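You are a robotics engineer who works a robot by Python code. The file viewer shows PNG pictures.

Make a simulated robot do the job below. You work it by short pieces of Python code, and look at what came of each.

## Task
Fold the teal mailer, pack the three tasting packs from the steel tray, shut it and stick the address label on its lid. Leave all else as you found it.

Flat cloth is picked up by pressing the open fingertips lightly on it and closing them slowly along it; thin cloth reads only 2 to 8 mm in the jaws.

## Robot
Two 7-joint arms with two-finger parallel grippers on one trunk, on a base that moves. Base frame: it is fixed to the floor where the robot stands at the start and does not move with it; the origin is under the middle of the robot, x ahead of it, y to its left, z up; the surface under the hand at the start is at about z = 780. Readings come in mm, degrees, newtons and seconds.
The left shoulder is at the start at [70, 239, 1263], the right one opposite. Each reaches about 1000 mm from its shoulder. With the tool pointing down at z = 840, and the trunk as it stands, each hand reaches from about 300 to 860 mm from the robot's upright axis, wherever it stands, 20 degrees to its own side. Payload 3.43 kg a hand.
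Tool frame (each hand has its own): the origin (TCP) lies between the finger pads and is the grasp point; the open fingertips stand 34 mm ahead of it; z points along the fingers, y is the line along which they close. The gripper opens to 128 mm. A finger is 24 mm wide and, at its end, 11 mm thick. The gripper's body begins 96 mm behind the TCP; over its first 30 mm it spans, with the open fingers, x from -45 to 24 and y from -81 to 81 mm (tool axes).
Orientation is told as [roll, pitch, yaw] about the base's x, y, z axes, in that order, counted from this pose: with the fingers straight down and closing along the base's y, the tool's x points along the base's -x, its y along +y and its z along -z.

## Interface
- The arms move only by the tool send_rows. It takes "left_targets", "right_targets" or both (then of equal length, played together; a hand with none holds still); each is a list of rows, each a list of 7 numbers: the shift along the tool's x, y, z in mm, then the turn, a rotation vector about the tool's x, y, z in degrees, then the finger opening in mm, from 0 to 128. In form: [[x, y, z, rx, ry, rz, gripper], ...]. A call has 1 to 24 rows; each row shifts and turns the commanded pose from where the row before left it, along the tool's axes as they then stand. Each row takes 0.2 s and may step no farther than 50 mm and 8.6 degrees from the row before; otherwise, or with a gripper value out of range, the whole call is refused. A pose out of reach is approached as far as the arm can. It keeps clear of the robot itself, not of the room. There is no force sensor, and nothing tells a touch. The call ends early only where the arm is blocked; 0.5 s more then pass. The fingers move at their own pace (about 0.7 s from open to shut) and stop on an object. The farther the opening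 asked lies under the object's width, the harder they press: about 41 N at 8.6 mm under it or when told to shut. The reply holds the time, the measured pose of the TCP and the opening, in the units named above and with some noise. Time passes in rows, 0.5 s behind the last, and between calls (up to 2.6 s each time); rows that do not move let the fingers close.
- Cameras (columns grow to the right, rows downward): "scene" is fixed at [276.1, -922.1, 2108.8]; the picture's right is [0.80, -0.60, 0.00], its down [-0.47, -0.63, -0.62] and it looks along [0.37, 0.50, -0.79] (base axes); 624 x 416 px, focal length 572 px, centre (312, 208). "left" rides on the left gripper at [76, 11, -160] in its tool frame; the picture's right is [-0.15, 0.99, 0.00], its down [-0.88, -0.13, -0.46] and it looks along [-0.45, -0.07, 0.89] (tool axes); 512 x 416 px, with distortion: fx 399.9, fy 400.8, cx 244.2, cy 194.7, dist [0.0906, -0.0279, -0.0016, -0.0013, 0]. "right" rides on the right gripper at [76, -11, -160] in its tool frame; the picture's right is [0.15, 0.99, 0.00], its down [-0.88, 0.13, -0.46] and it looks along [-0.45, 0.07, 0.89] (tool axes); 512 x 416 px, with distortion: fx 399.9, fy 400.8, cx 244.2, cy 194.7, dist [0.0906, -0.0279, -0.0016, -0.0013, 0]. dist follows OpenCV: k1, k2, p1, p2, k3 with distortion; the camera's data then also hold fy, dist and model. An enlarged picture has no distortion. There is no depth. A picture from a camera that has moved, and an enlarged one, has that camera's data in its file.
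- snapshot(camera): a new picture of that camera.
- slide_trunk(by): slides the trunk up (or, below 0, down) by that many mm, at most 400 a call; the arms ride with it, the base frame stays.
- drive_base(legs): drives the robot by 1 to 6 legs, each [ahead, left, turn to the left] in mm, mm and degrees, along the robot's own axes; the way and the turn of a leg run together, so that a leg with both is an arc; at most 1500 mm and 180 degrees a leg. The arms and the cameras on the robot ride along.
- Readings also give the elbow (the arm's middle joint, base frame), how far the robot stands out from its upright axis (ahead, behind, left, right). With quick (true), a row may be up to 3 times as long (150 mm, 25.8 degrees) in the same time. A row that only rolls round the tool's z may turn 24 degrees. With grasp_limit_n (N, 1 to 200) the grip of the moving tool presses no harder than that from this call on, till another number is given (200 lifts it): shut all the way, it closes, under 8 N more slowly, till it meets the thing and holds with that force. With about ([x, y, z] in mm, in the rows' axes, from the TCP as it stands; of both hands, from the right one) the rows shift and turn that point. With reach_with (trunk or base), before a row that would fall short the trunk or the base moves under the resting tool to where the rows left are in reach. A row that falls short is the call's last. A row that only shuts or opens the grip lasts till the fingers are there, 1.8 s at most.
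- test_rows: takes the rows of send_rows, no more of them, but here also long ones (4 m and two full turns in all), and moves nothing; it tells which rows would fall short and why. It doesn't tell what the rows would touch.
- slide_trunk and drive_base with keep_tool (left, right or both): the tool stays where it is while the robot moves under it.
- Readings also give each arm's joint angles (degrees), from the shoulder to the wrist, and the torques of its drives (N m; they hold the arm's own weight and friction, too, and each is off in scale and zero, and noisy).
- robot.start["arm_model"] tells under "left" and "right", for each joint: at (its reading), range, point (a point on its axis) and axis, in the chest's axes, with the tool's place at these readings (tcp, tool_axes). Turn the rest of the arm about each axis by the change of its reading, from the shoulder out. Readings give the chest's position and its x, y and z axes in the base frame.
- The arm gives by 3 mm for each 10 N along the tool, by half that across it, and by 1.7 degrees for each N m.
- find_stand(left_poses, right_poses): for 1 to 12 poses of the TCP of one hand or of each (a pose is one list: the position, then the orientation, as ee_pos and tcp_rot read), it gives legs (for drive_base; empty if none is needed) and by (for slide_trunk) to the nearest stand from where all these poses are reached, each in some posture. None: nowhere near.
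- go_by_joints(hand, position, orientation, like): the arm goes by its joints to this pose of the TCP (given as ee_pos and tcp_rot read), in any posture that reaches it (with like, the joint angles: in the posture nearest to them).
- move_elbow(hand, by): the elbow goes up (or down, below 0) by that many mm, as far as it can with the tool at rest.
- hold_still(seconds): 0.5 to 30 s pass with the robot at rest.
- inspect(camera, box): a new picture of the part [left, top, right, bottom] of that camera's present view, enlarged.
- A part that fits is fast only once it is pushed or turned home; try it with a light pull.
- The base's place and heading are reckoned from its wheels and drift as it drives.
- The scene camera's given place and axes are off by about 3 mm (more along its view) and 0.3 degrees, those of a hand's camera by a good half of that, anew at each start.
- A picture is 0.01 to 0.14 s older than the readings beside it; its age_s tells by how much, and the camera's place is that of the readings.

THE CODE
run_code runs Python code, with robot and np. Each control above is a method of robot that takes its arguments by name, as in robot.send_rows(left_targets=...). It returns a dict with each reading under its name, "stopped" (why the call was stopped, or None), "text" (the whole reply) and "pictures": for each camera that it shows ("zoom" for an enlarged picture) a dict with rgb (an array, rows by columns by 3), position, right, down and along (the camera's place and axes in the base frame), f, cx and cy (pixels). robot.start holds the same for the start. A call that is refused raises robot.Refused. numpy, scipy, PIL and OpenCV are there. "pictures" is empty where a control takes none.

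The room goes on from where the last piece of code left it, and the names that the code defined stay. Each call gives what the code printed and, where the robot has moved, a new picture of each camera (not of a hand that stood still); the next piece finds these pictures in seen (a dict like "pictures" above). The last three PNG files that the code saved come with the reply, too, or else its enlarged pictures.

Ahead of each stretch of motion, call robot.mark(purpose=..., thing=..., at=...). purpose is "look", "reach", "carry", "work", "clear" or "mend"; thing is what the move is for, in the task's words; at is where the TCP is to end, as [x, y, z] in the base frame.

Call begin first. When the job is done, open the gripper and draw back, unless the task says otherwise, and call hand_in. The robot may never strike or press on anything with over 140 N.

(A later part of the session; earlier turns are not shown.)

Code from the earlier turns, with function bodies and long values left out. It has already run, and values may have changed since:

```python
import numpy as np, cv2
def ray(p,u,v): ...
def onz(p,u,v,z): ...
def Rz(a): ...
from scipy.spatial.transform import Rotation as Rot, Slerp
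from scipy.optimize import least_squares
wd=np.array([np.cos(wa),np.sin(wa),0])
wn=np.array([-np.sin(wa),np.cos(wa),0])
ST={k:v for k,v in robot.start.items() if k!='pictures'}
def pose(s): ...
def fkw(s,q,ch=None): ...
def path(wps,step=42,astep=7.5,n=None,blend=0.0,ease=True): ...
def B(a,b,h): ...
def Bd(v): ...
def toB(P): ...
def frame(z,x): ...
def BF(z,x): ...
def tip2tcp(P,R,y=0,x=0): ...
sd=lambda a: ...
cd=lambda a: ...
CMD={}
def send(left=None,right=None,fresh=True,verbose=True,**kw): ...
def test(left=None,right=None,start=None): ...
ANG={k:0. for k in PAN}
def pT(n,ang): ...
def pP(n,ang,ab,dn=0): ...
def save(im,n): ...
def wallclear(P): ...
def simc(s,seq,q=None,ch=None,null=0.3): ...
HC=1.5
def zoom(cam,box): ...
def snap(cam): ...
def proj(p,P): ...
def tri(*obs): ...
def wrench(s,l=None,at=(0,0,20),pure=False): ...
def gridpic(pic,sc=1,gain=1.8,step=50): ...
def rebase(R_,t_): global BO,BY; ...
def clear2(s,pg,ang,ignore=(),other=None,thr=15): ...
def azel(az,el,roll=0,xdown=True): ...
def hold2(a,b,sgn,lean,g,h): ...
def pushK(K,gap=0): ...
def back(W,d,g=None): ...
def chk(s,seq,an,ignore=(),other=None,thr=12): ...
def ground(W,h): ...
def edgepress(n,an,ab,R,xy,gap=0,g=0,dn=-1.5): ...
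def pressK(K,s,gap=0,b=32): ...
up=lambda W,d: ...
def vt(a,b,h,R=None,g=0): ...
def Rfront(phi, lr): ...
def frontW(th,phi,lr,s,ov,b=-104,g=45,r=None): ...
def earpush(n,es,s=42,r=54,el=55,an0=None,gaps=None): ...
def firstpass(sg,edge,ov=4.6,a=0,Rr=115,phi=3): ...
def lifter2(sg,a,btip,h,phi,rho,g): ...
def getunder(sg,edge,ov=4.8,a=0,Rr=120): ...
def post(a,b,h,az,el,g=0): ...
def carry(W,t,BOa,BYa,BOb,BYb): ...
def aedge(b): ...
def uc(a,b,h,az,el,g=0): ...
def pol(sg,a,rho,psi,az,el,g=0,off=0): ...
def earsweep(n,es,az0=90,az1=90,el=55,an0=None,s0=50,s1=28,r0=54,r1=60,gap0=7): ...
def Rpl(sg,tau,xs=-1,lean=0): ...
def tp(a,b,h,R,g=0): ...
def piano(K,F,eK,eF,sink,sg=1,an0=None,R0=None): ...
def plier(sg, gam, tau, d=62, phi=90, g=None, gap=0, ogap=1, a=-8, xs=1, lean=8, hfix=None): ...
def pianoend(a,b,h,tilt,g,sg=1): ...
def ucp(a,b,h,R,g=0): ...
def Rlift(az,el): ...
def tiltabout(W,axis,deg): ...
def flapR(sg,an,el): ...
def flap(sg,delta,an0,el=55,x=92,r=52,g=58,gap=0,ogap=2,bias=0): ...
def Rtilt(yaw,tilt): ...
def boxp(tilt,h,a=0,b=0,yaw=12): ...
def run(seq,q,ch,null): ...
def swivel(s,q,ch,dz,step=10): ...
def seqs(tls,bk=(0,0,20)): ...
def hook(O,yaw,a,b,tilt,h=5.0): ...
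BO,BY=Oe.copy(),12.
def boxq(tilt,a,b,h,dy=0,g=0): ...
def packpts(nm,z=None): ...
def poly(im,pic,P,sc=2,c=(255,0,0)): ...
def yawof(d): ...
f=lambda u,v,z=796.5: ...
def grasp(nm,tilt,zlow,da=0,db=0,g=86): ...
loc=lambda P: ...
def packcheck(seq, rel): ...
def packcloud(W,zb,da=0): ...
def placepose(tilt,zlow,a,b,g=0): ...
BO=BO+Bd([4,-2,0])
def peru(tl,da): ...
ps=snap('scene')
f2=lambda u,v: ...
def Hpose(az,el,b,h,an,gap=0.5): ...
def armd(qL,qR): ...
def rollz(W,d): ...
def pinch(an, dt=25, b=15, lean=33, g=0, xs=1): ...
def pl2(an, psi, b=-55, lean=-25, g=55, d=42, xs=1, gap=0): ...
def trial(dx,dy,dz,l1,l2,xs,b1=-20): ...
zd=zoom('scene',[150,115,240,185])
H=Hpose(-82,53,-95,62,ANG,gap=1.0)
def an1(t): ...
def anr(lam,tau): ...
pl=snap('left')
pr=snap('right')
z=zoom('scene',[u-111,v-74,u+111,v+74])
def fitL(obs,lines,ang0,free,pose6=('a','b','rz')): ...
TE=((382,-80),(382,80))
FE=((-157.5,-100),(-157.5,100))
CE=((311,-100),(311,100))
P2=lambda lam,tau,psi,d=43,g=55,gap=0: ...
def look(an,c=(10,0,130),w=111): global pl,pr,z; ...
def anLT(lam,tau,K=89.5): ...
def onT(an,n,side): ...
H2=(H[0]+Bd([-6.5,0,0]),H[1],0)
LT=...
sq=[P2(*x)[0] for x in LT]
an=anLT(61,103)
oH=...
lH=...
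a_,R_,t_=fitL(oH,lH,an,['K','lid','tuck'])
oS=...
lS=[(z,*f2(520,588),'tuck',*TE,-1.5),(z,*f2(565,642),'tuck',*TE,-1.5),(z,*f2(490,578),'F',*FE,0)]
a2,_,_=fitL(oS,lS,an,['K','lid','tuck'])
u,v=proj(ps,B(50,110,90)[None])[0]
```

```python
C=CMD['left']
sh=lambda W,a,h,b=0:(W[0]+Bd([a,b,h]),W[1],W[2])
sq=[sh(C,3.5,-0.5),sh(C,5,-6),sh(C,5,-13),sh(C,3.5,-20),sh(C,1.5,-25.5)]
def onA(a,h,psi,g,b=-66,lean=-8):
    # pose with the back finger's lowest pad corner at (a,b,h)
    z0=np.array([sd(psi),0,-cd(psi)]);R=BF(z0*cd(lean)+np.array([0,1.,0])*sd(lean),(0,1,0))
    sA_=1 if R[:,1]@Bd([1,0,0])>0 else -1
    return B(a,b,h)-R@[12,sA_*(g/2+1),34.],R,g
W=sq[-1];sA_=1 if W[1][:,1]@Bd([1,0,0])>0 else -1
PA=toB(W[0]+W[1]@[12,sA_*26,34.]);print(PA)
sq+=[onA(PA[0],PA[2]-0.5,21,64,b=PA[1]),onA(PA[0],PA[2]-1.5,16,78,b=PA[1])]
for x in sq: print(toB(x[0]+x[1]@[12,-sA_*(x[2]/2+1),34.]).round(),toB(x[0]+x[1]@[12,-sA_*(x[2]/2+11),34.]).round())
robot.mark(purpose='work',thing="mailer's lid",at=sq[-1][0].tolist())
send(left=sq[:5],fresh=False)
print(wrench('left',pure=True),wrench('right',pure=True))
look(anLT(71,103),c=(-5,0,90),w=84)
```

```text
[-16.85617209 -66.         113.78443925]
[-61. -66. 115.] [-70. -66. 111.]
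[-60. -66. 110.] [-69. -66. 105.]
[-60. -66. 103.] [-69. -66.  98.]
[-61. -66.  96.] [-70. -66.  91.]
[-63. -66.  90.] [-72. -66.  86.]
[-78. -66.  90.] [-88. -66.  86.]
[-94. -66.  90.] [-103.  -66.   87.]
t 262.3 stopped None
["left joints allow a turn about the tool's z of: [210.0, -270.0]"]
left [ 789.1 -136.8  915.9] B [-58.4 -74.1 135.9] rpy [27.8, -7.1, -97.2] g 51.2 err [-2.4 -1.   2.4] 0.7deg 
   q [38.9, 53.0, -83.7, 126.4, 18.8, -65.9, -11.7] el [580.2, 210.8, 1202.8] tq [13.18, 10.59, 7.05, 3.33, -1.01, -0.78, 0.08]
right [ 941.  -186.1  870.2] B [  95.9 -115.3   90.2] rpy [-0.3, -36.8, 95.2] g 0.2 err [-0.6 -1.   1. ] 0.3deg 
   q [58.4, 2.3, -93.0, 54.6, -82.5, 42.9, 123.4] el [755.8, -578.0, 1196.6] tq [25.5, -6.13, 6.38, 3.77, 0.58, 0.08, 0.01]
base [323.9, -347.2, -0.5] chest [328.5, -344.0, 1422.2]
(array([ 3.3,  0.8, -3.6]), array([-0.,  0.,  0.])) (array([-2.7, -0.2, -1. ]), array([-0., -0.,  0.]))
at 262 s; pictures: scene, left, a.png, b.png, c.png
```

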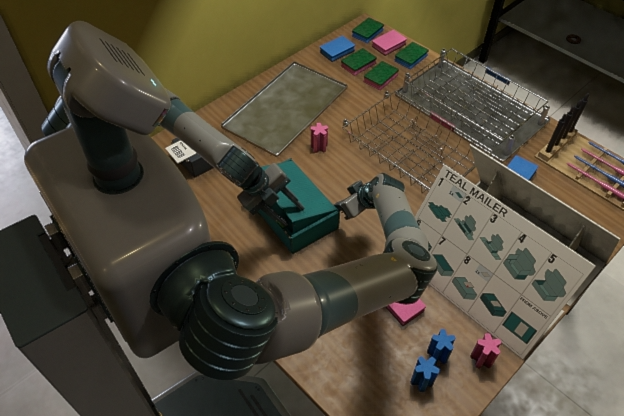

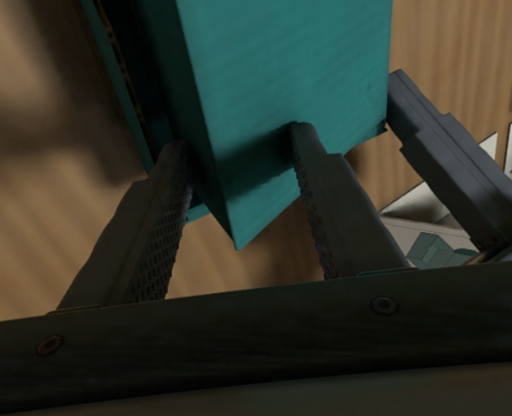

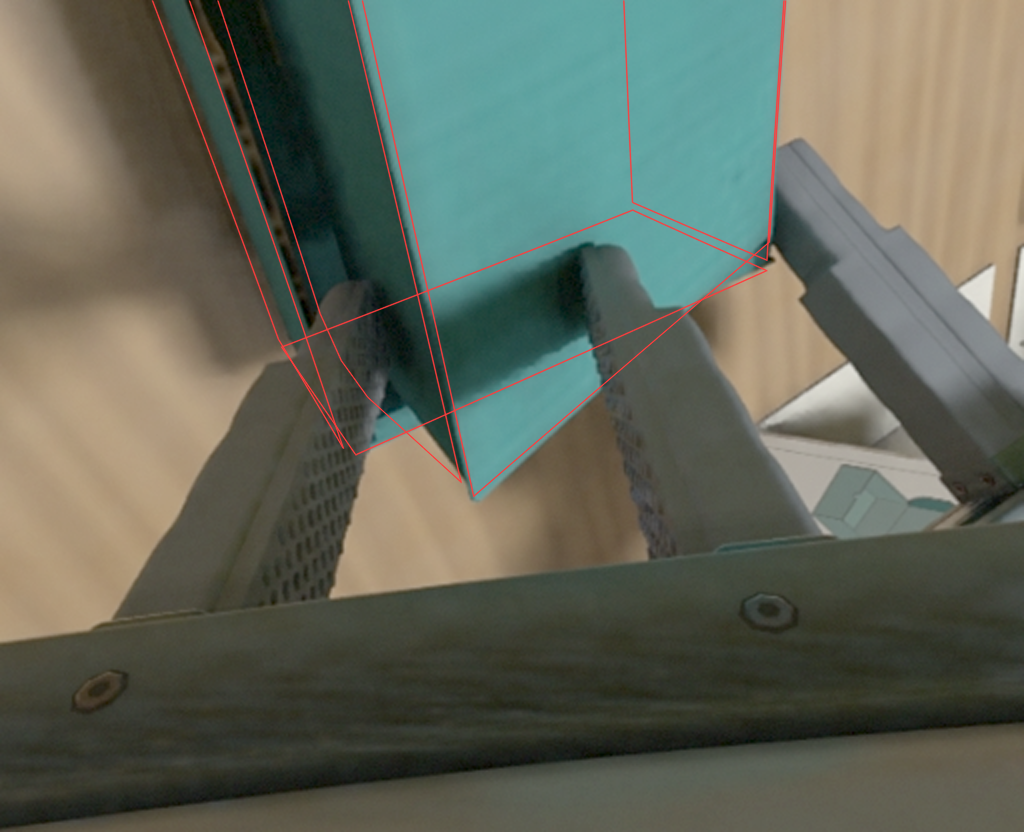

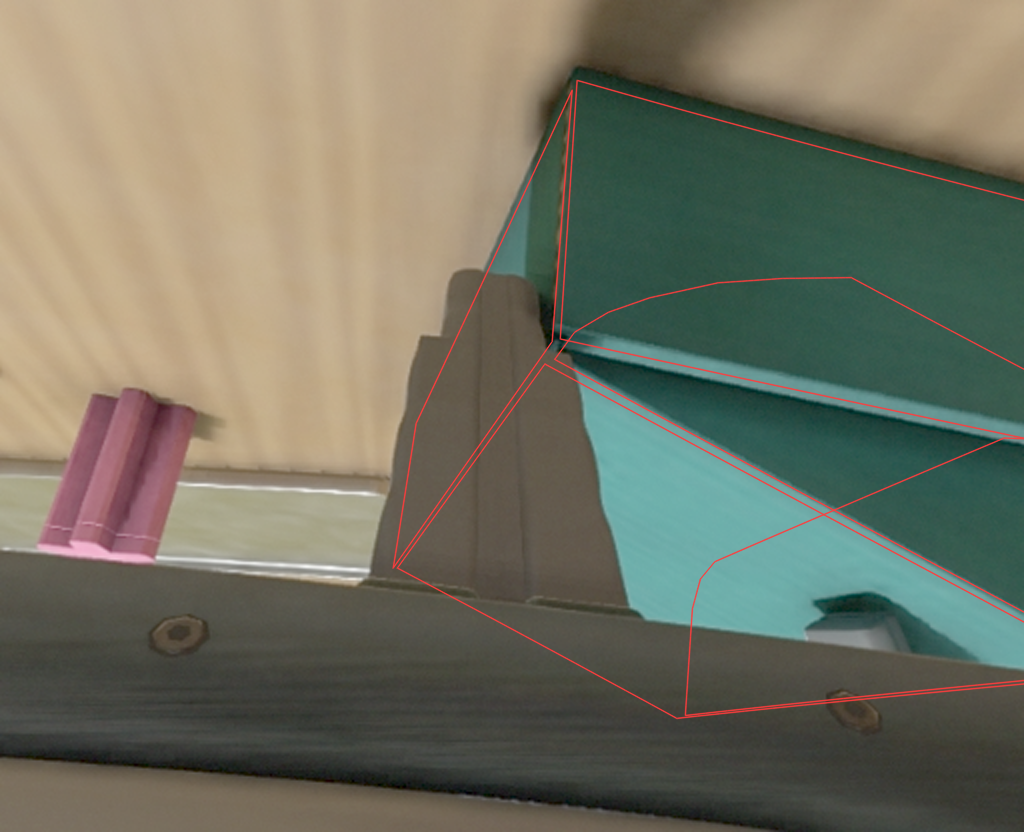

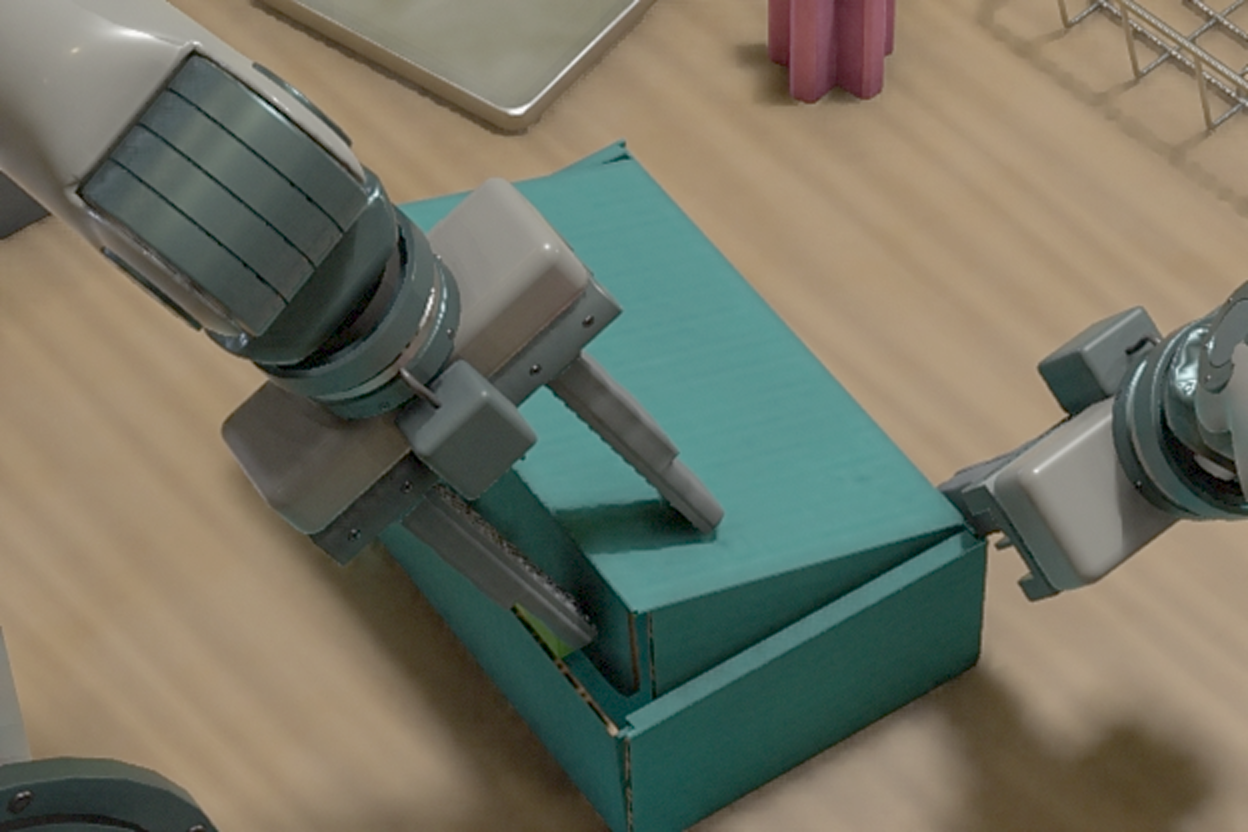

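```python
s3=sq[5:]+[onA(-18,109.5,14,82),onA(-20,101,13,82),onA(-21.5,91,12,82),onA(-22.5,83,12,82),onA(-22.7,78.5,12,82),onA(-22.7,76.5,12,82)]
for x in s3: print(toB(x[0]+x[1]@[12,-sA_*(x[2]/2+1),34.]).round(),end=' ')
robot.mark(purpose='work',thing="mailer's lid",at=s3[-1][0].tolist())
send(left=s3,fresh=False)
print(wrench('left',pure=True),wrench('right',pure=True))
look(anLT(90,90),c=(-5,0,70),w=84)
```

```text
[-78. -66.  90.] [-94. -66.  90.] [-100.  -66.   89.] [-102.  -66.   82.] [-104.  -66.   74.] [-105.  -66.   66.] [-105.  -66.   61.] [-105.  -66.   59.] t 264.2 stopped None
["left joints allow a turn about the tool's z of: [200.0, -270.0]"]
left [ 774.6 -135.7  883.9] B [-73.  -73.8 103.9] rpy [12.7, -7.6, -95.0] g 82.1 err [-1.8 -0.7  1.6] 0.7deg 
   q [42.8, 50.3, -84.8, 119.5, 38.2, -66.6, -18.5] el [602.2, 199.1, 1203.9] tq [13.49, 7.3, 6.56, 4.93, -0.19, -0.32, 0.07]
right [ 940.5 -185.9  869.9] B [  95.4 -115.1   89.9] rpy [-0.2, -36.8, 95.2] g 0.2 err [-1.1 -0.9  0.7] 0.3deg 
   q [58.4, 2.4, -93.0, 54.7, -82.4, 43.0, 123.3] el [755.8, -578.0, 1196.6] tq [26.97, -4.93, 7.24, 2.66, 0.34, -0.49, -0.02]
base [323.8, -347.1, -0.5] chest [329.0, -343.6, 1422.2]
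(array([-0.2, -1.6, -2.6]), array([-0.,  0.,  0.])) (array([ 0.1, -0.2, -0.7]), array([ 0., -0.,  0.]))
at 264 s; pictures: scene, left, a.png, b.png, c.png
```

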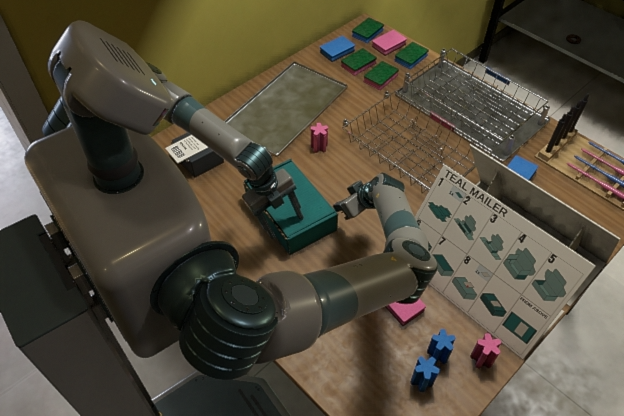

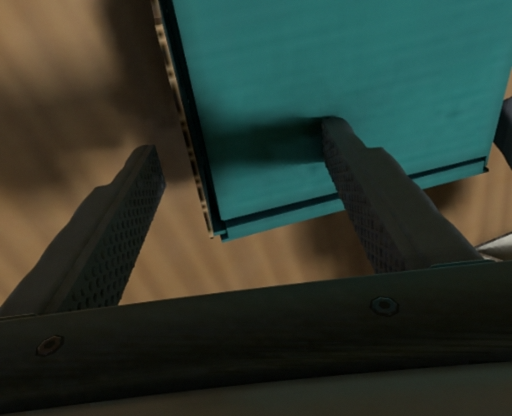

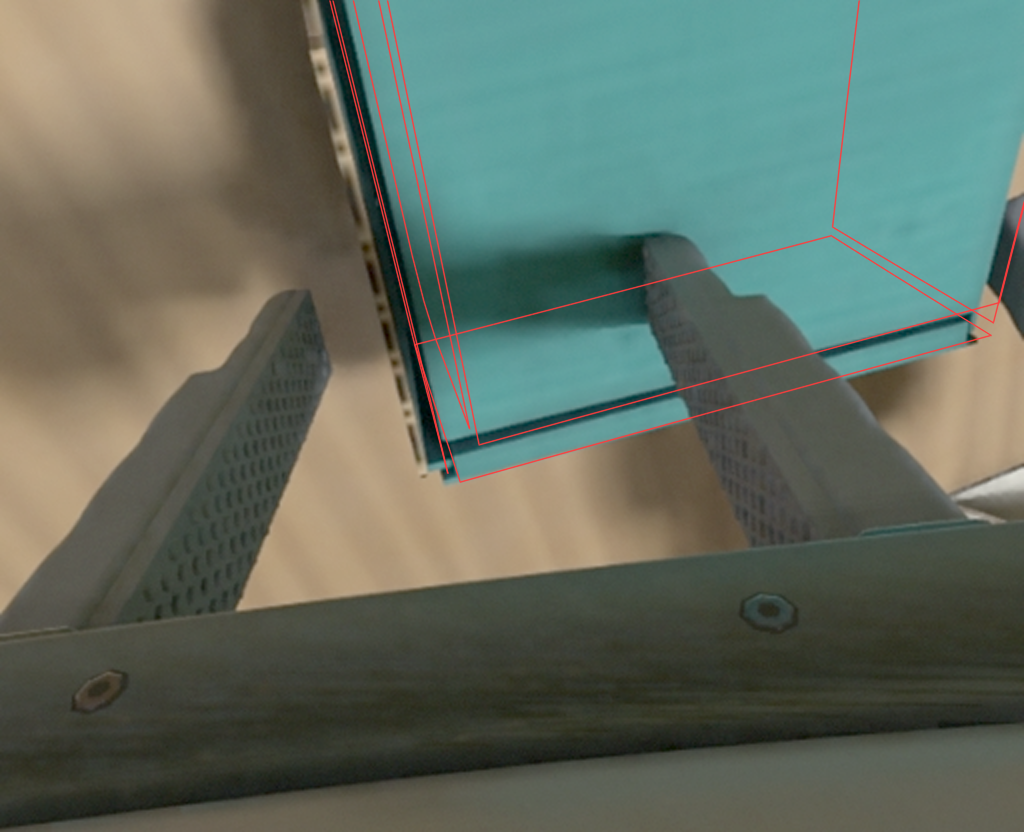

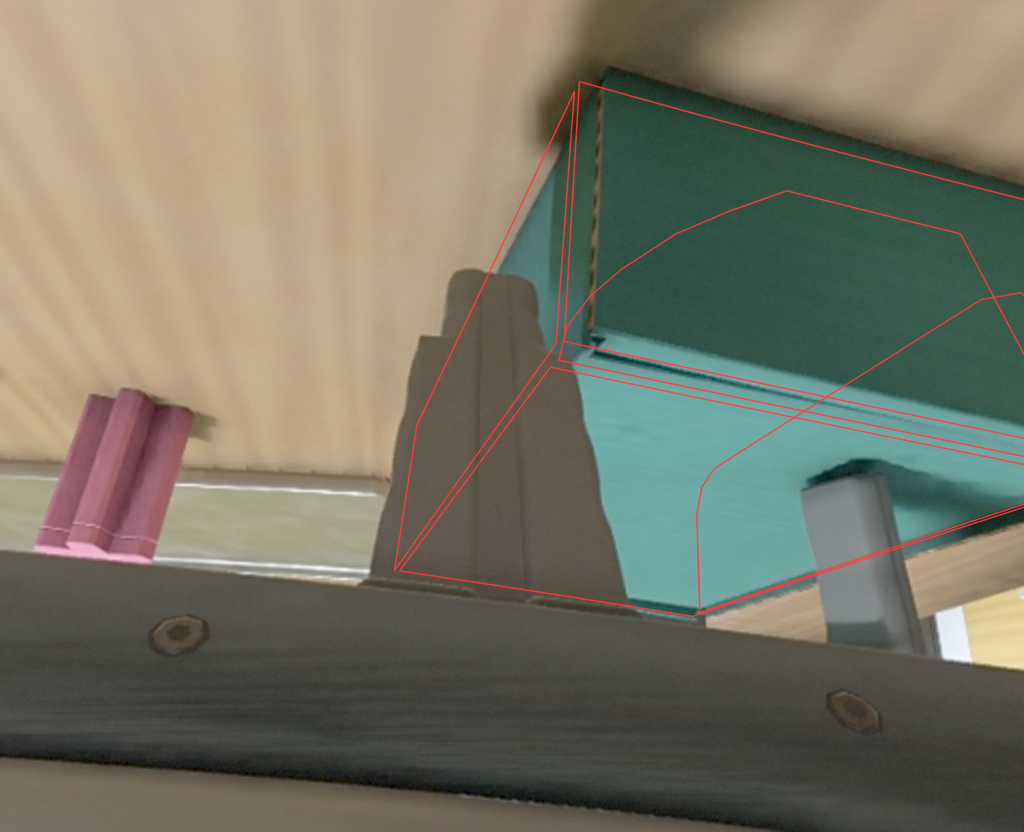

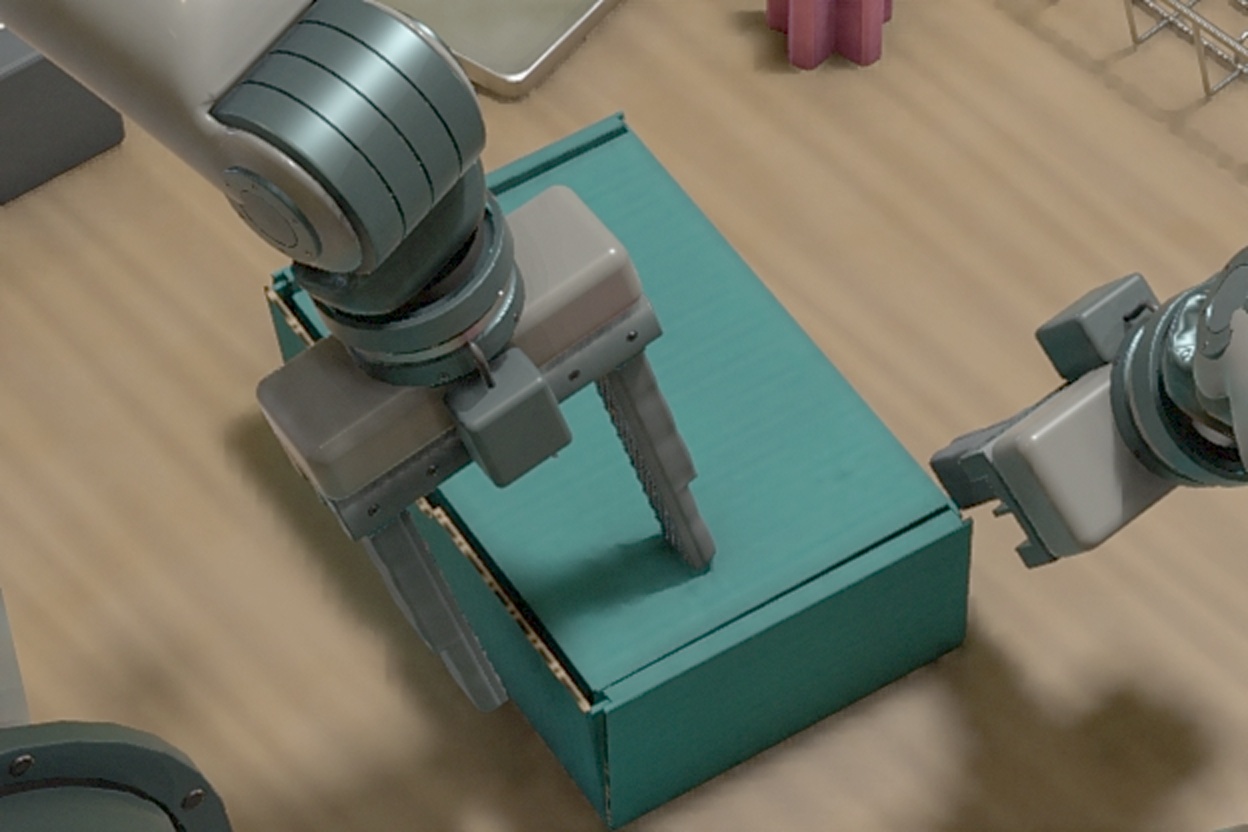

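```python
def vert(pic,bot,top):
    P=onz(pic,*f2(*bot),780);o,d=ray(pic,*f2(*top));t=((P-o)[:2]@d[:2])/(d[:2]@d[:2]);return P.round(1),(o+t*d).round(1)
print(vert(zd,(622,745),(582,562)));print(vert(zd,(971,564),(941,380)))
for zz in(850,854,858):
    L=np.array([onz(zd,*f2(*p),zz) for p in[(273,396),(419,568),(808,367),(657,203)]]);print(zz,L[:,:2].round(1).tolist(),[round(np.linalg.norm(L[i]-L[i-1]),1) for i in range(4)],np.degrees(np.arctan2(*(L[2]-L[1])[1::-1])).round(1),np.degrees(np.arctan2(*(L[3]-L[0])[1::-1])).round(1))
print([onz(zd,*f2(*p),854).round(1) for p in[(333,328),(528,553),(552,538),(583,560),(352,298),(703,126),(940,376)]])
print(wd,wn)
r=robot.test_rows(left_targets=[[0,0,0,0,0,0,82]]);print(r['text'])
```

```text
(array([688.8, 231.4, 780. ]), array([689.9, 231.1, 849.4]))
(array([794.9, 232.2, 780. ]), array([795.5, 232. , 849.4]))
850 [[654.5, 329.1], [655.8, 253.2], [770.2, 255.9], [768.9, 332.0]] [np.float64(114.4), np.float64(75.8), np.float64(114.4), np.float64(76.0)] 1.4 1.5
854 [[653.3, 325.1], [654.6, 249.5], [768.6, 252.2], [767.3, 328.0]] [np.float64(114.0), np.float64(75.6), np.float64(114.1), np.float64(75.8)] 1.4 1.5
858 [[652.1, 321.1], [653.4, 245.8], [767.1, 248.5], [765.8, 324.0]] [np.float64(113.7), np.float64(75.4), np.float64(113.7), np.float64(75.6)] 1.4 1.5
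[array([677.2, 337.7, 854. ]), array([679. , 237.7, 854. ]), array([686.4, 238.6, 854. ]), array([689. , 227.3, 854. ]), array([686.4, 344.5, 854. ]), array([791.6, 346.2, 854. ]), array([794.2, 229.2, 854. ])]
[0.9921147  0.12533323 0.        ] [-0.12533323  0.9921147   0.        ]
every row is in reach
at 264 s; pictures: scene
```

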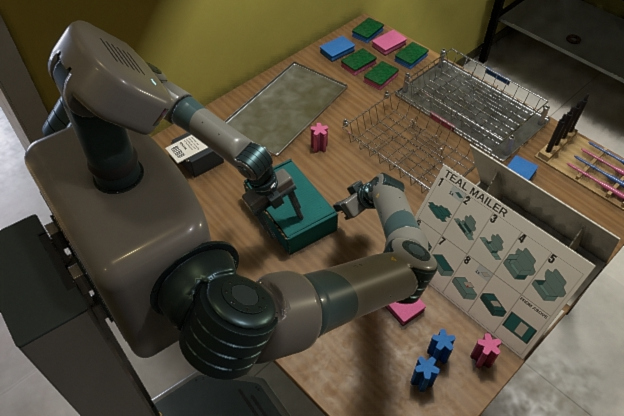

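```python
def Rlab(yaw,th):
    # tool along +x (yawed), pitched down by th, fingers closing up/down, camera on the left
    return frame(Rz(yaw)@np.array([cd(th),0,-sd(th)]),Rz(yaw)@np.array([0,1.,0]))
LE=np.array([655.2+3,291.2-5,851.]);LY=1.45   # middle of the label's near edge (hand frame, first guess)
def labq(dx,dz,th,g,dy=0):
    R=Rlab(LY,th);return tip2tcp(LE+Rz(LY)@np.array([dx,dy,dz]),R),R,g
C=CMD['left'];U=sh(C,-4,48,6)
preL=labq(-32,14,12,30)
sl=Slerp([0,1],Rot.from_matrix([C[1],preL[1]]))
M1=(tip2tcp([770,-30,945],sl(0.22).as_matrix()),sl(0.22).as_matrix(),60)
M2=(tip2tcp([655,190,925],sl(0.72).as_matrix()),sl(0.72).as_matrix(),40)
sT=path([U,M1,M2,preL],step=44,astep=7.6)
r=simc('left',path([C,U])+sT+[labq(19,2,5,24)]);print(len(sT),r[:3]);print(r[3][::2].round())
print([fkw('left',q)[2][3].round().tolist() for q in r[3][::3]])
chk('left',sT,anLT(90,90),other=H2,thr=25)
print(test(left=path([C,U])+sT))
print('cam wall',wallclear(preL[0]+preL[1]@[108,0,-170]))
```

```text
13 (120, np.float64(0.0), array([-13.,  64., -67.,  69., -97., -77.,  86.]))
[[ 42.  51. -81. 121.  41. -69. -20.]
 [ 40.  56. -76. 127.  40. -71. -21.]
 [ 30.  69. -69. 134.  28. -63. -20.]
 [ 11.  80. -64. 135.   1. -48.  -5.]
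 [ -2.  88. -68. 129. -39. -44.  28.]
 [ -7.  89. -77. 118. -70. -55.  55.]
 [-11.  81. -78.  98. -85. -69.  72.]
 [-17.  71. -72.  79. -92. -78.  82.]]
[[599.0, 207.0, 1209.0], [537.0, 259.0, 1245.0], [433.0, 311.0, 1327.0], [406.0, 321.0, 1382.0], [386.0, 311.0, 1321.0], [364.0, 267.0, 1212.0]]
  left 9 [-216.  262.  134.] {'disp': ('f-', 37)}
  left 10 [-227.  293.  114.] {'disp': ('f-', 27)}
  left 11 [-238.  325.   94.] {'disp': ('f-', 28)}
  left 12 [-244.  339.   85.] {'disp': ('f-', 32)}
every row is in reach
cam wall 55.89675160717991
at 264 s; pictures: scene
```

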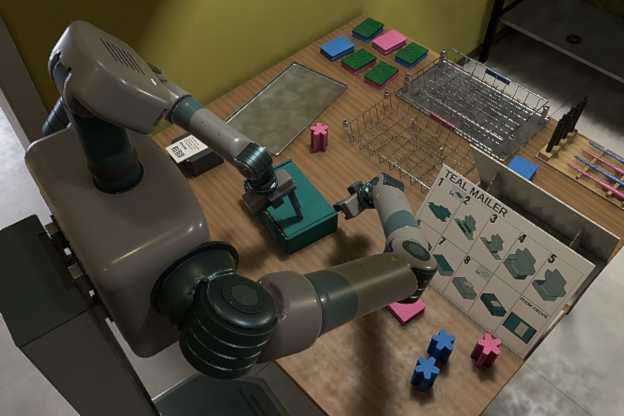

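```python
U=sh(C,-8,55,22);U=(U[0],sl(0.06).as_matrix(),74)
robot.mark(purpose='clear',thing="mailer's lid",at=U[0].tolist())
send(left=[sh(C,0,6),sh(C,-2,27,5),U],fresh=False)
look(anLT(90,90),c=(-5,0,70),w=84)
```

```text
t 266.4 stopped None
["left joints allow a turn about the tool's z of: [190.0, -270.0]"]
left [ 768.6 -113.4  936.6] B [-80.1 -51.9 156.6] rpy [16.3, -7.3, -94.8] g 74.4 err [-1.  -0.7 -0.7] 0.3deg 
   q [44.1, 56.1, -82.8, 128.5, 36.9, -69.5, -16.3] el [586.6, 228.8, 1235.1] tq [13.23, 8.56, 7.06, 4.44, -0.48, -0.46, 0.01]
right [ 940.5 -185.8  869.9] B [  95.4 -115.    89.9] rpy [-0.2, -36.8, 95.2] g 0.2 err [-1.1 -0.8  0.7] 0.3deg 
   q [58.4, 2.4, -93.0, 54.7, -82.4, 43.0, 123.3] el [755.8, -578.0, 1196.6] tq [27.13, -4.93, 7.22, 2.6, 0.3, -0.51, 0.0]
base [323.8, -347.1, -0.5] chest [329.0, -343.5, 1422.2]
at 266 s; pictures: scene, left, a.png, b.png, c.png
```

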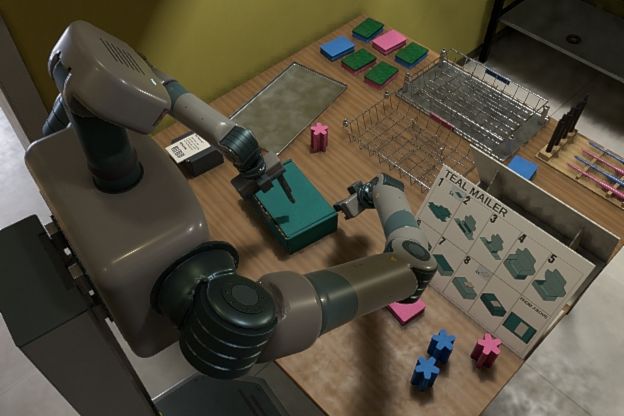

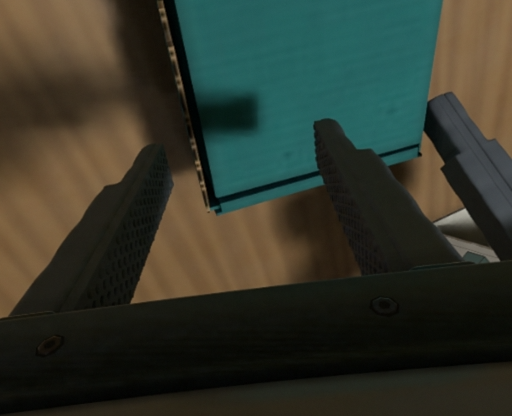

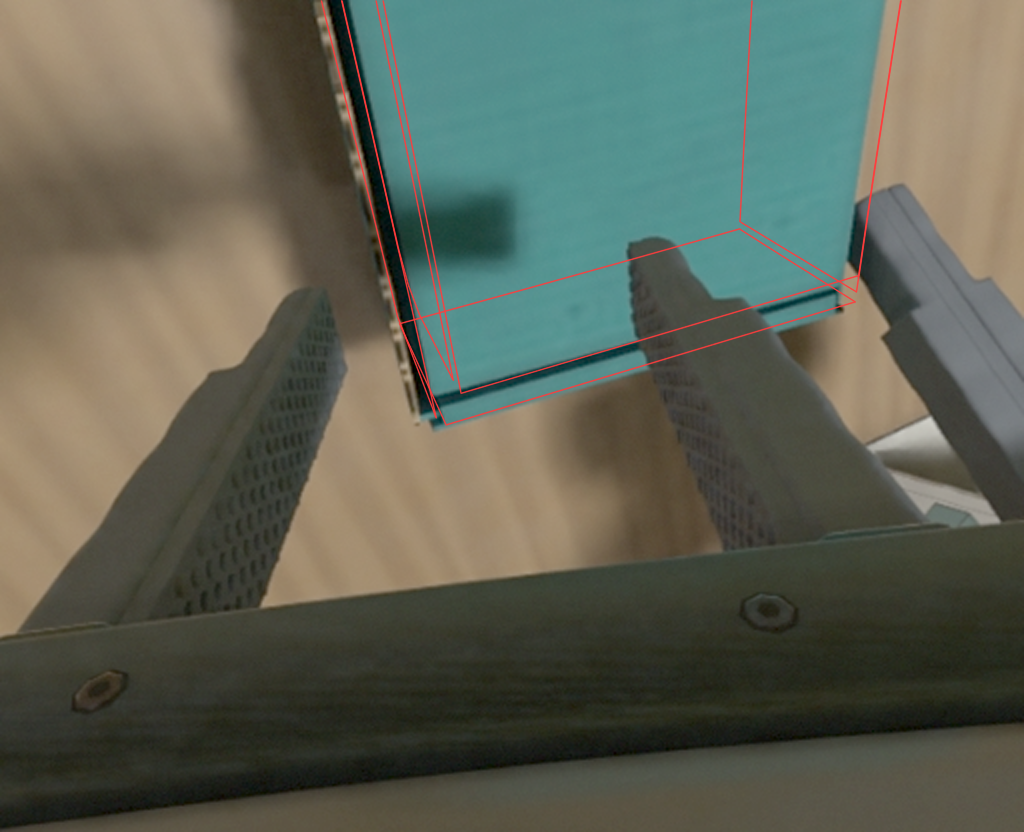

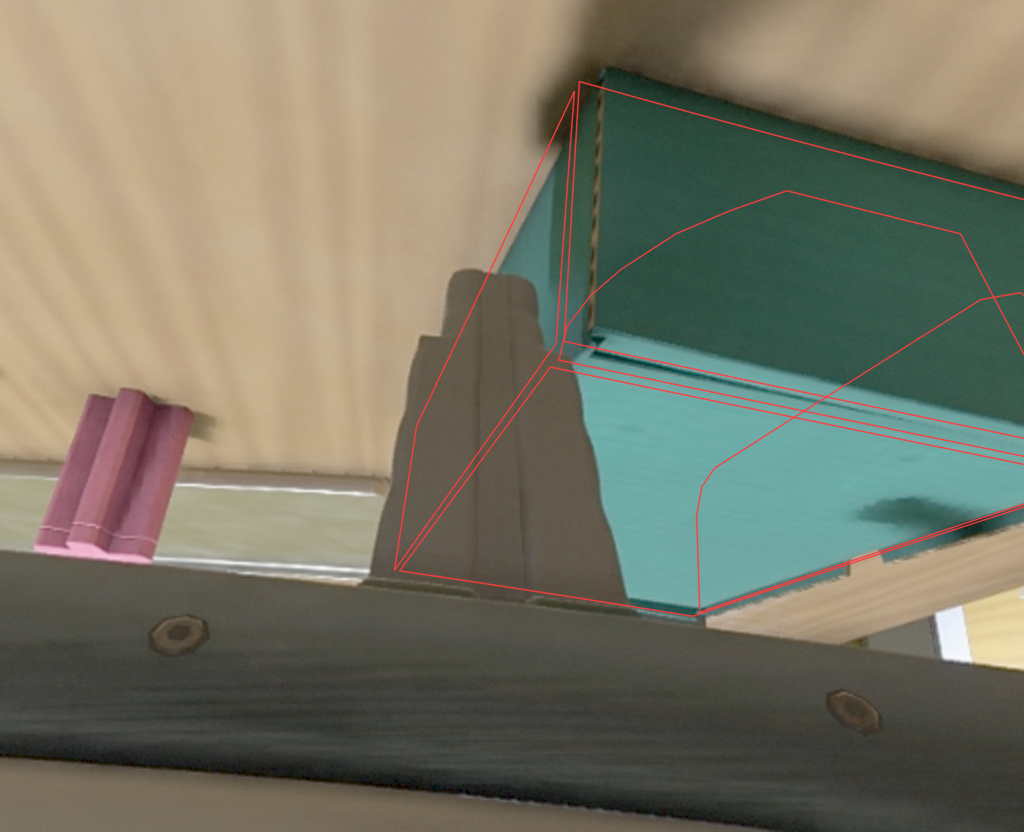

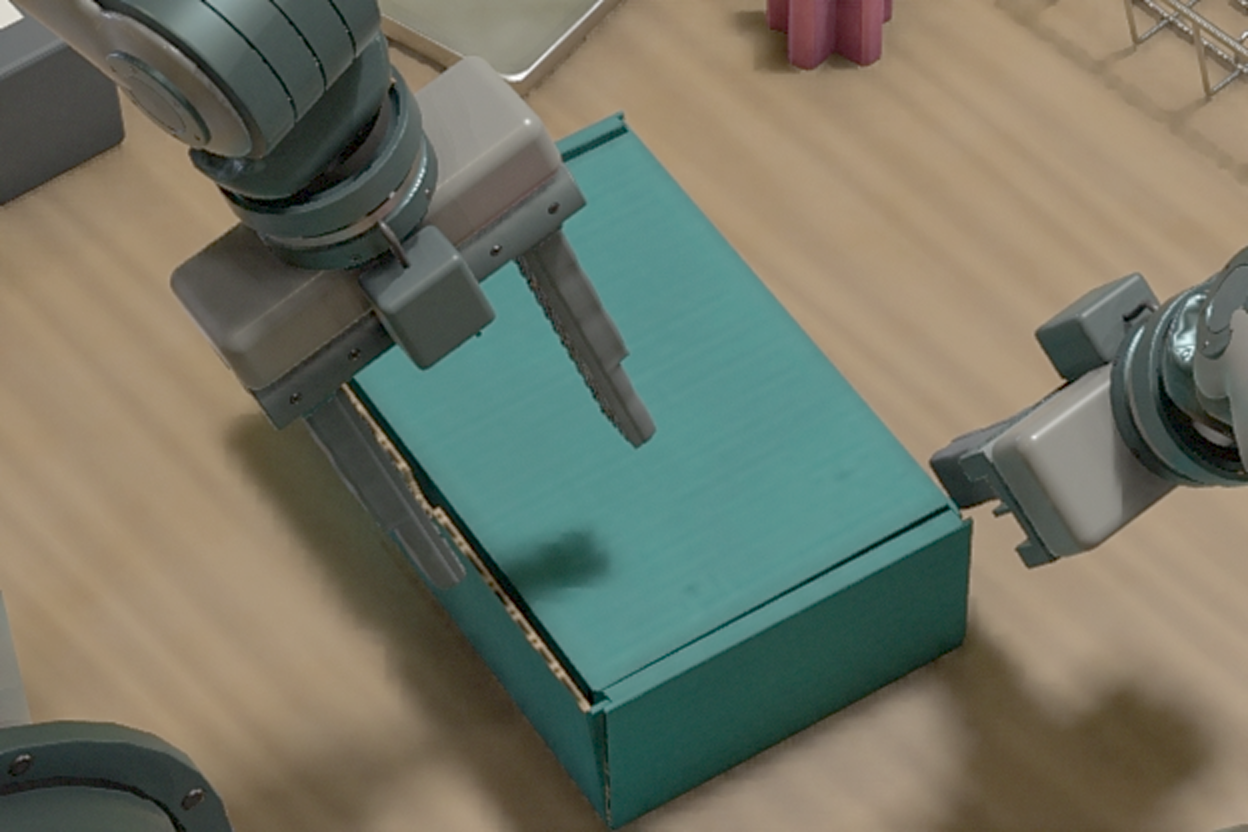

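```python
an=anLT(90,88)
oH=[(pl,*f2(430,399),'lid',(312.5,-114),-1.5),(pl,*f2(417,423),'F',(-157.5,-120.5),0),(pl,*f2(433,431),'oR',(-80.7,-201.5),-1),(pl,*f2(840,310),'oR',(80.7,-201.5),-1),(pl,*f2(836,289),'lid',(157.5,-114),-1.5)]
lH=[(pl,*f2(320,10),'F',*FE,0),(pl,*f2(883,10),'K',(157.5,-100),(157.5,100),-1.5),(pl,*f2(350,10),'lid',(312.5,-100),(312.5,100),0)]
a_,R_,t_=fitL(oH,lH,an,['K','lid','F'])
oS=[(z,*f2(597,692),'lid',(312.5,-114),-1.5),(z,*f2(965,641),'base',(80.7,-123.5),-1.5),(z,*f2(612,828),'base',(-80.7,-123.5),-1.5),(z,*f2(588,709),'F',(-157.5,-120.5),0),(z,*f2(621,115),'oL',(80.7,201.5),-1),(z,*f2(971,520),'oR',(80.7,-201.5),-1)]
a2,R2,t2=fitL(oS,[],an,['lid','F'])
print('hand - scene',Bd(t_-t2).round(1))
rebase(R_,t_);ANG.update(a_);print(BO,BY)
Hc=cv2.getPerspectiveTransform(np.float32([(754,574),(904,689),(845,767),(697,651)]),np.float32([(81,124),(81,-124),(-81,-124),(-81,124)]))
Lc=cv2.perspectiveTransform(np.float32([[(806,634),(854,671),(815,725),(767,689)]]),Hc)[0];print(Lc.round(),Lc.mean(0))
M1=(tip2tcp([760,20,945],sl(0.27).as_matrix()),sl(0.27).as_matrix(),56)
sT=path([CMD['left'],M1,M2,preL],step=44,astep=7.4)
chk('left',sT,ANG,other=H2,thr=20)
robot.mark(purpose='reach',thing='address label',at=preL[0].tolist())
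send(left=sT,fresh=False)
pl=snap('left');save(gridpic(pl,2,1.5),'/tmp/a.png')
save(gridpic(zoom('scene',[110,100,260,200]),2,1.3),'/tmp/b.png')
```

```text
{'K': 91.6, 'lid': 90.2, 'F': 85.7, 'a': -3.8, 'b': -1.6, 'rz': -0.7} pts [0.6 0.4 0.9 0.5 0.8] lines [-0.2  0.8  0.2]
{'lid': 92.3, 'F': 86.4, 'a': -7.0, 'b': 5.2, 'rz': -0.6} pts [1.5 1.2 2.7 0.4 2.4 1.4] lines []
hand - scene [ 2.8 -6.9  0. ]
[847.4689076  -67.21424492 780.        ] -3.7149170965852276
[[ 54.  21.]
 [ 54. -58.]
 [-57. -60.]
 [-59.  19.]] [ -1.681674 -19.680162]
  left 9 [-225.  290.  115.] {'disp': ('f-', 27)}
  left 10 [-238.  323.   94.] {'disp': ('f-', 28)}
  left 11 [-244.  338.   85.] {'disp': ('f-', 32)}
t 269.6 stopped None
["left joints allow a turn about the tool's z of: [250.0, -90.0]"]
left [593.  282.2 870.7] B [-276.6  332.2   90.7] rpy [78.3, -0.3, -88.9] g 29.7 err [ 0.2 -2.3 -1.4] 0.5deg 
   q [1.7, 72.0, -98.5, 80.2, -85.2, -85.5, 82.3] el [396.2, 289.5, 1253.3] tq [-0.94, 24.3, 1.01, -0.63, -0.31, -1.82, 0.08]
right [ 940.4 -185.9  869.8] B [ 100.4 -112.4   89.8] rpy [-0.2, -36.8, 95.2] g 0.2 err [-1.2 -0.9  0.6] 0.3deg 
   q [58.5, 2.5, -92.9, 54.8, -82.3, 43.1, 123.3] el [756.2, -573.7, 1192.6] tq [27.32, -5.36, 7.11, 2.86, 0.24, -0.54, 0.06]
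base [323.8, -347.2, -0.5] chest [327.1, -342.1, 1418.8]
at 270 s; pictures: scene, left, a.png, b.png
```

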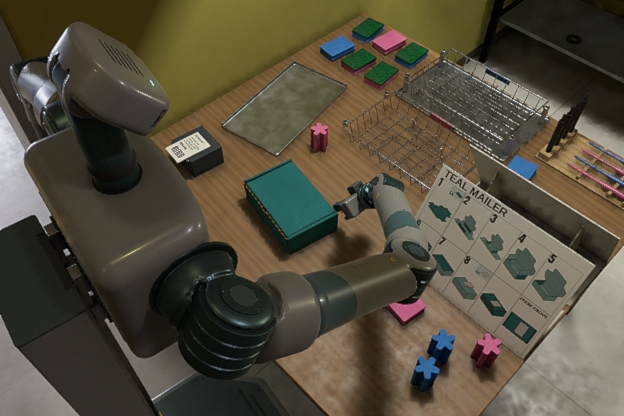

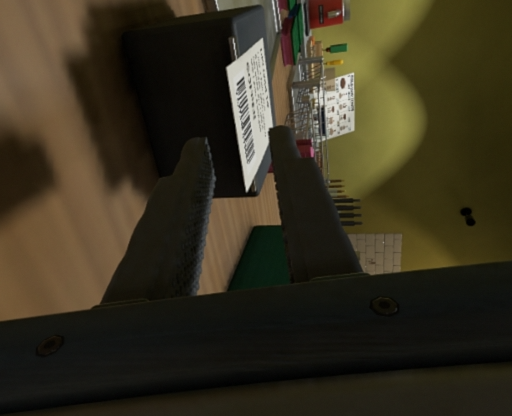

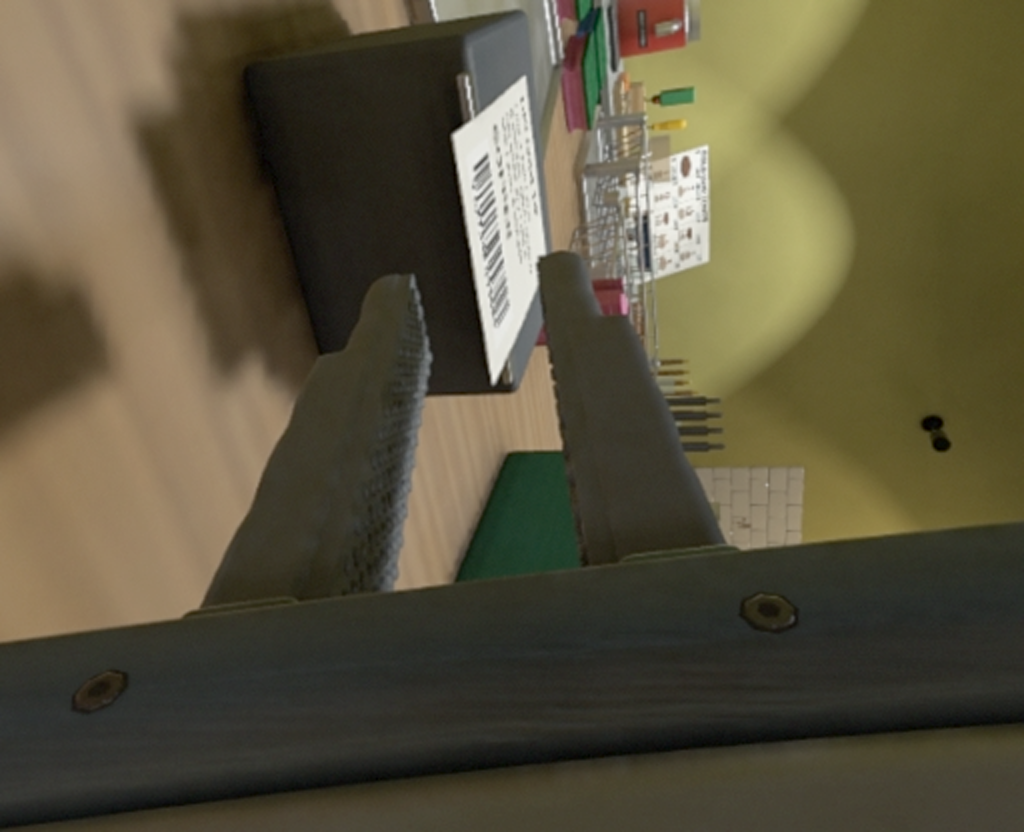

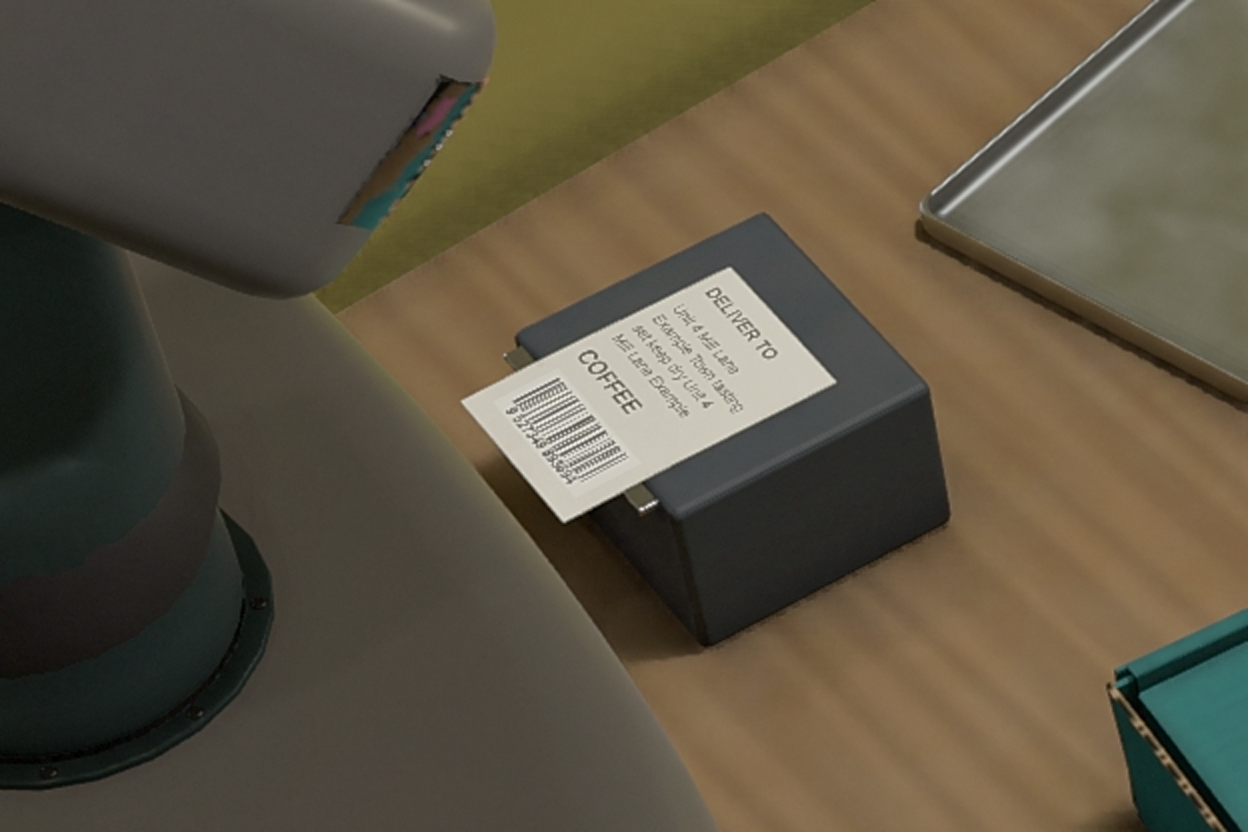

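```python
zl=zoom('left',[150,20,370,199]);save(gridpic(zl,2,1.3),'/tmp/a.png')
cs=[(452,135),(493,386),(525,76)];cl=[(0,38),(0,-38),(114.3,38)]
def res(x):
    out=[]
    for (u,v),(a,b) in zip(cs,cl):
        o,d=ray(pl,*f2(u,v));out+=list(np.cross(x[:3]+Rz(x[3])@[a,b,0]-o,d))
    return np.r_[out,0.5*(x[3]-1.45),0.1*(x[:3]-LE)]
s=least_squares(res,np.r_[LE,1.45]);print(s.x.round(1),s.fun.round(1))
for (u,v),(us,vs) in zip(cs,[(273,396),(419,568),(657,203)]): print(tri((pl,*f2(u,v)),(zd,*f2(us,vs))))
print(onz(pl,*f2(247,70),780),onz(pl,*f2(461,76),849))
```

```text
[6.558e+02 2.846e+02 8.549e+02 8.000e-01] [ 0.1  0.5  0.1 -0.  -0.1  0.  -0.1 -0.5 -0.1 -0.3 -0.2 -0.2  0.4]
(array([652.7505259 , 323.26974019, 855.36907869]), [0.3, 0.3])
(array([654.05173366, 247.82926098, 855.70140799]), [0.1, 0.1])
(array([766.1107143 , 324.75887073, 856.45492652]), [0.6, 0.6])
[693.9707114  342.53267049 780.        ] [695.1117397  333.32896282 849.        ]
at 270 s; pictures: a.png
```

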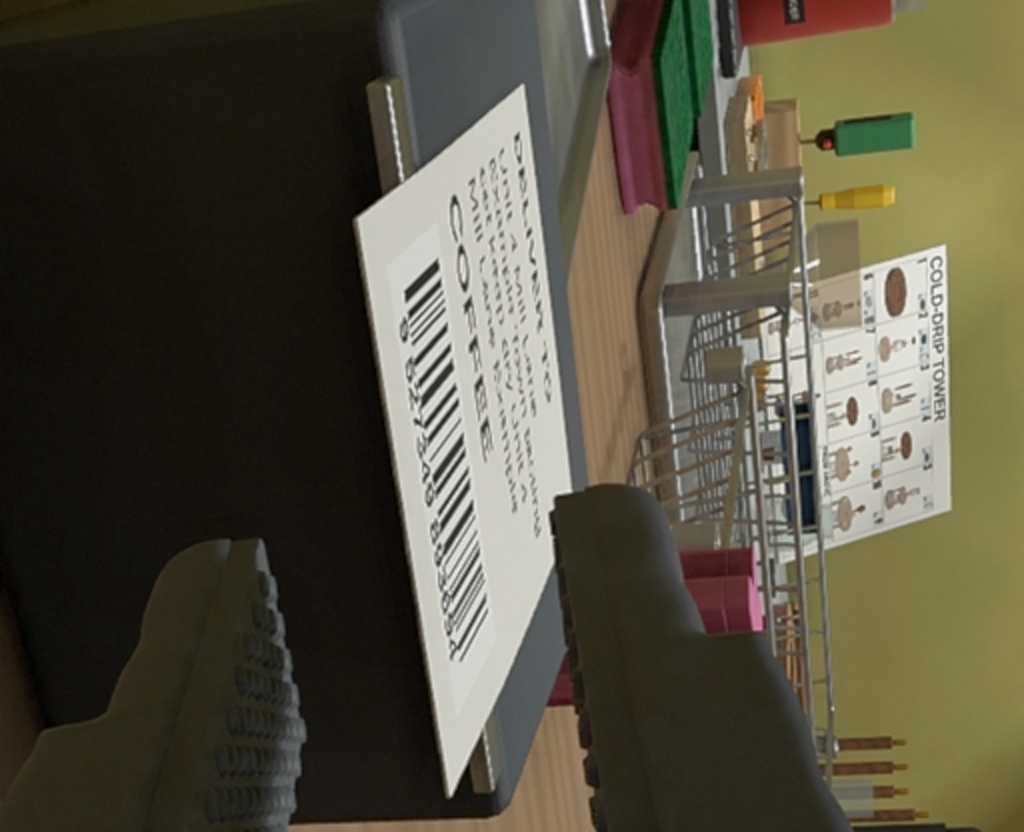

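```python
LE=np.array([655.3,285.0,855.]);LY=1.2
GL=labq(19,1.3,2,22,dy=1.5)
sq=path([CMD['left'],labq(-8,3,5,24,dy=1),GL],step=18,astep=4,blend=5)
robot.mark(purpose='reach',thing='address label',at=GL[0].tolist())
send(left=sq,fresh=False)
pl=snap('left');zl=zoom('left',[150,20,370,199]);save(gridpic(zl,2,1.5),'/tmp/a.png')
p,R=pose('left');print(p+R@[0,0,34],wrench('left',pure=True))
```

```text
t 271.3 stopped None
["left joints allow a turn about the tool's z of: [260.0, -80.0]"]
left [642.4 285.9 855.4] B [-227.5  339.1   75.4] rpy [88.4, 0.2, -89.3] g 23.0 err [ 2.1 -0.1 -2.1] 0.7deg 
   q [3.6, 63.8, -95.1, 66.3, -86.7, -89.6, 87.3] el [408.8, 262.4, 1201.4] tq [1.64, 23.78, 1.62, -0.91, -0.19, -1.72, -0.03]
right [ 940.4 -185.9  870. ] B [ 100.4 -112.4   90. ] rpy [-0.2, -36.8, 95.2] g 0.2 err [-1.2 -0.9  0.8] 0.3deg 
   q [58.5, 2.5, -92.9, 54.8, -82.3, 43.1, 123.3] el [756.2, -573.7, 1192.6] tq [27.1, -4.77, 7.45, 2.47, 0.35, -0.48, -0.03]
base [323.8, -347.1, -0.5] chest [327.2, -342.2, 1418.8]
[676.38416698 286.31852963 854.45067007] (array([0.7, 0.3, 0.6]), array([-0.,  0., -0.]))
at 271 s; pictures: scene, left, a.png
```

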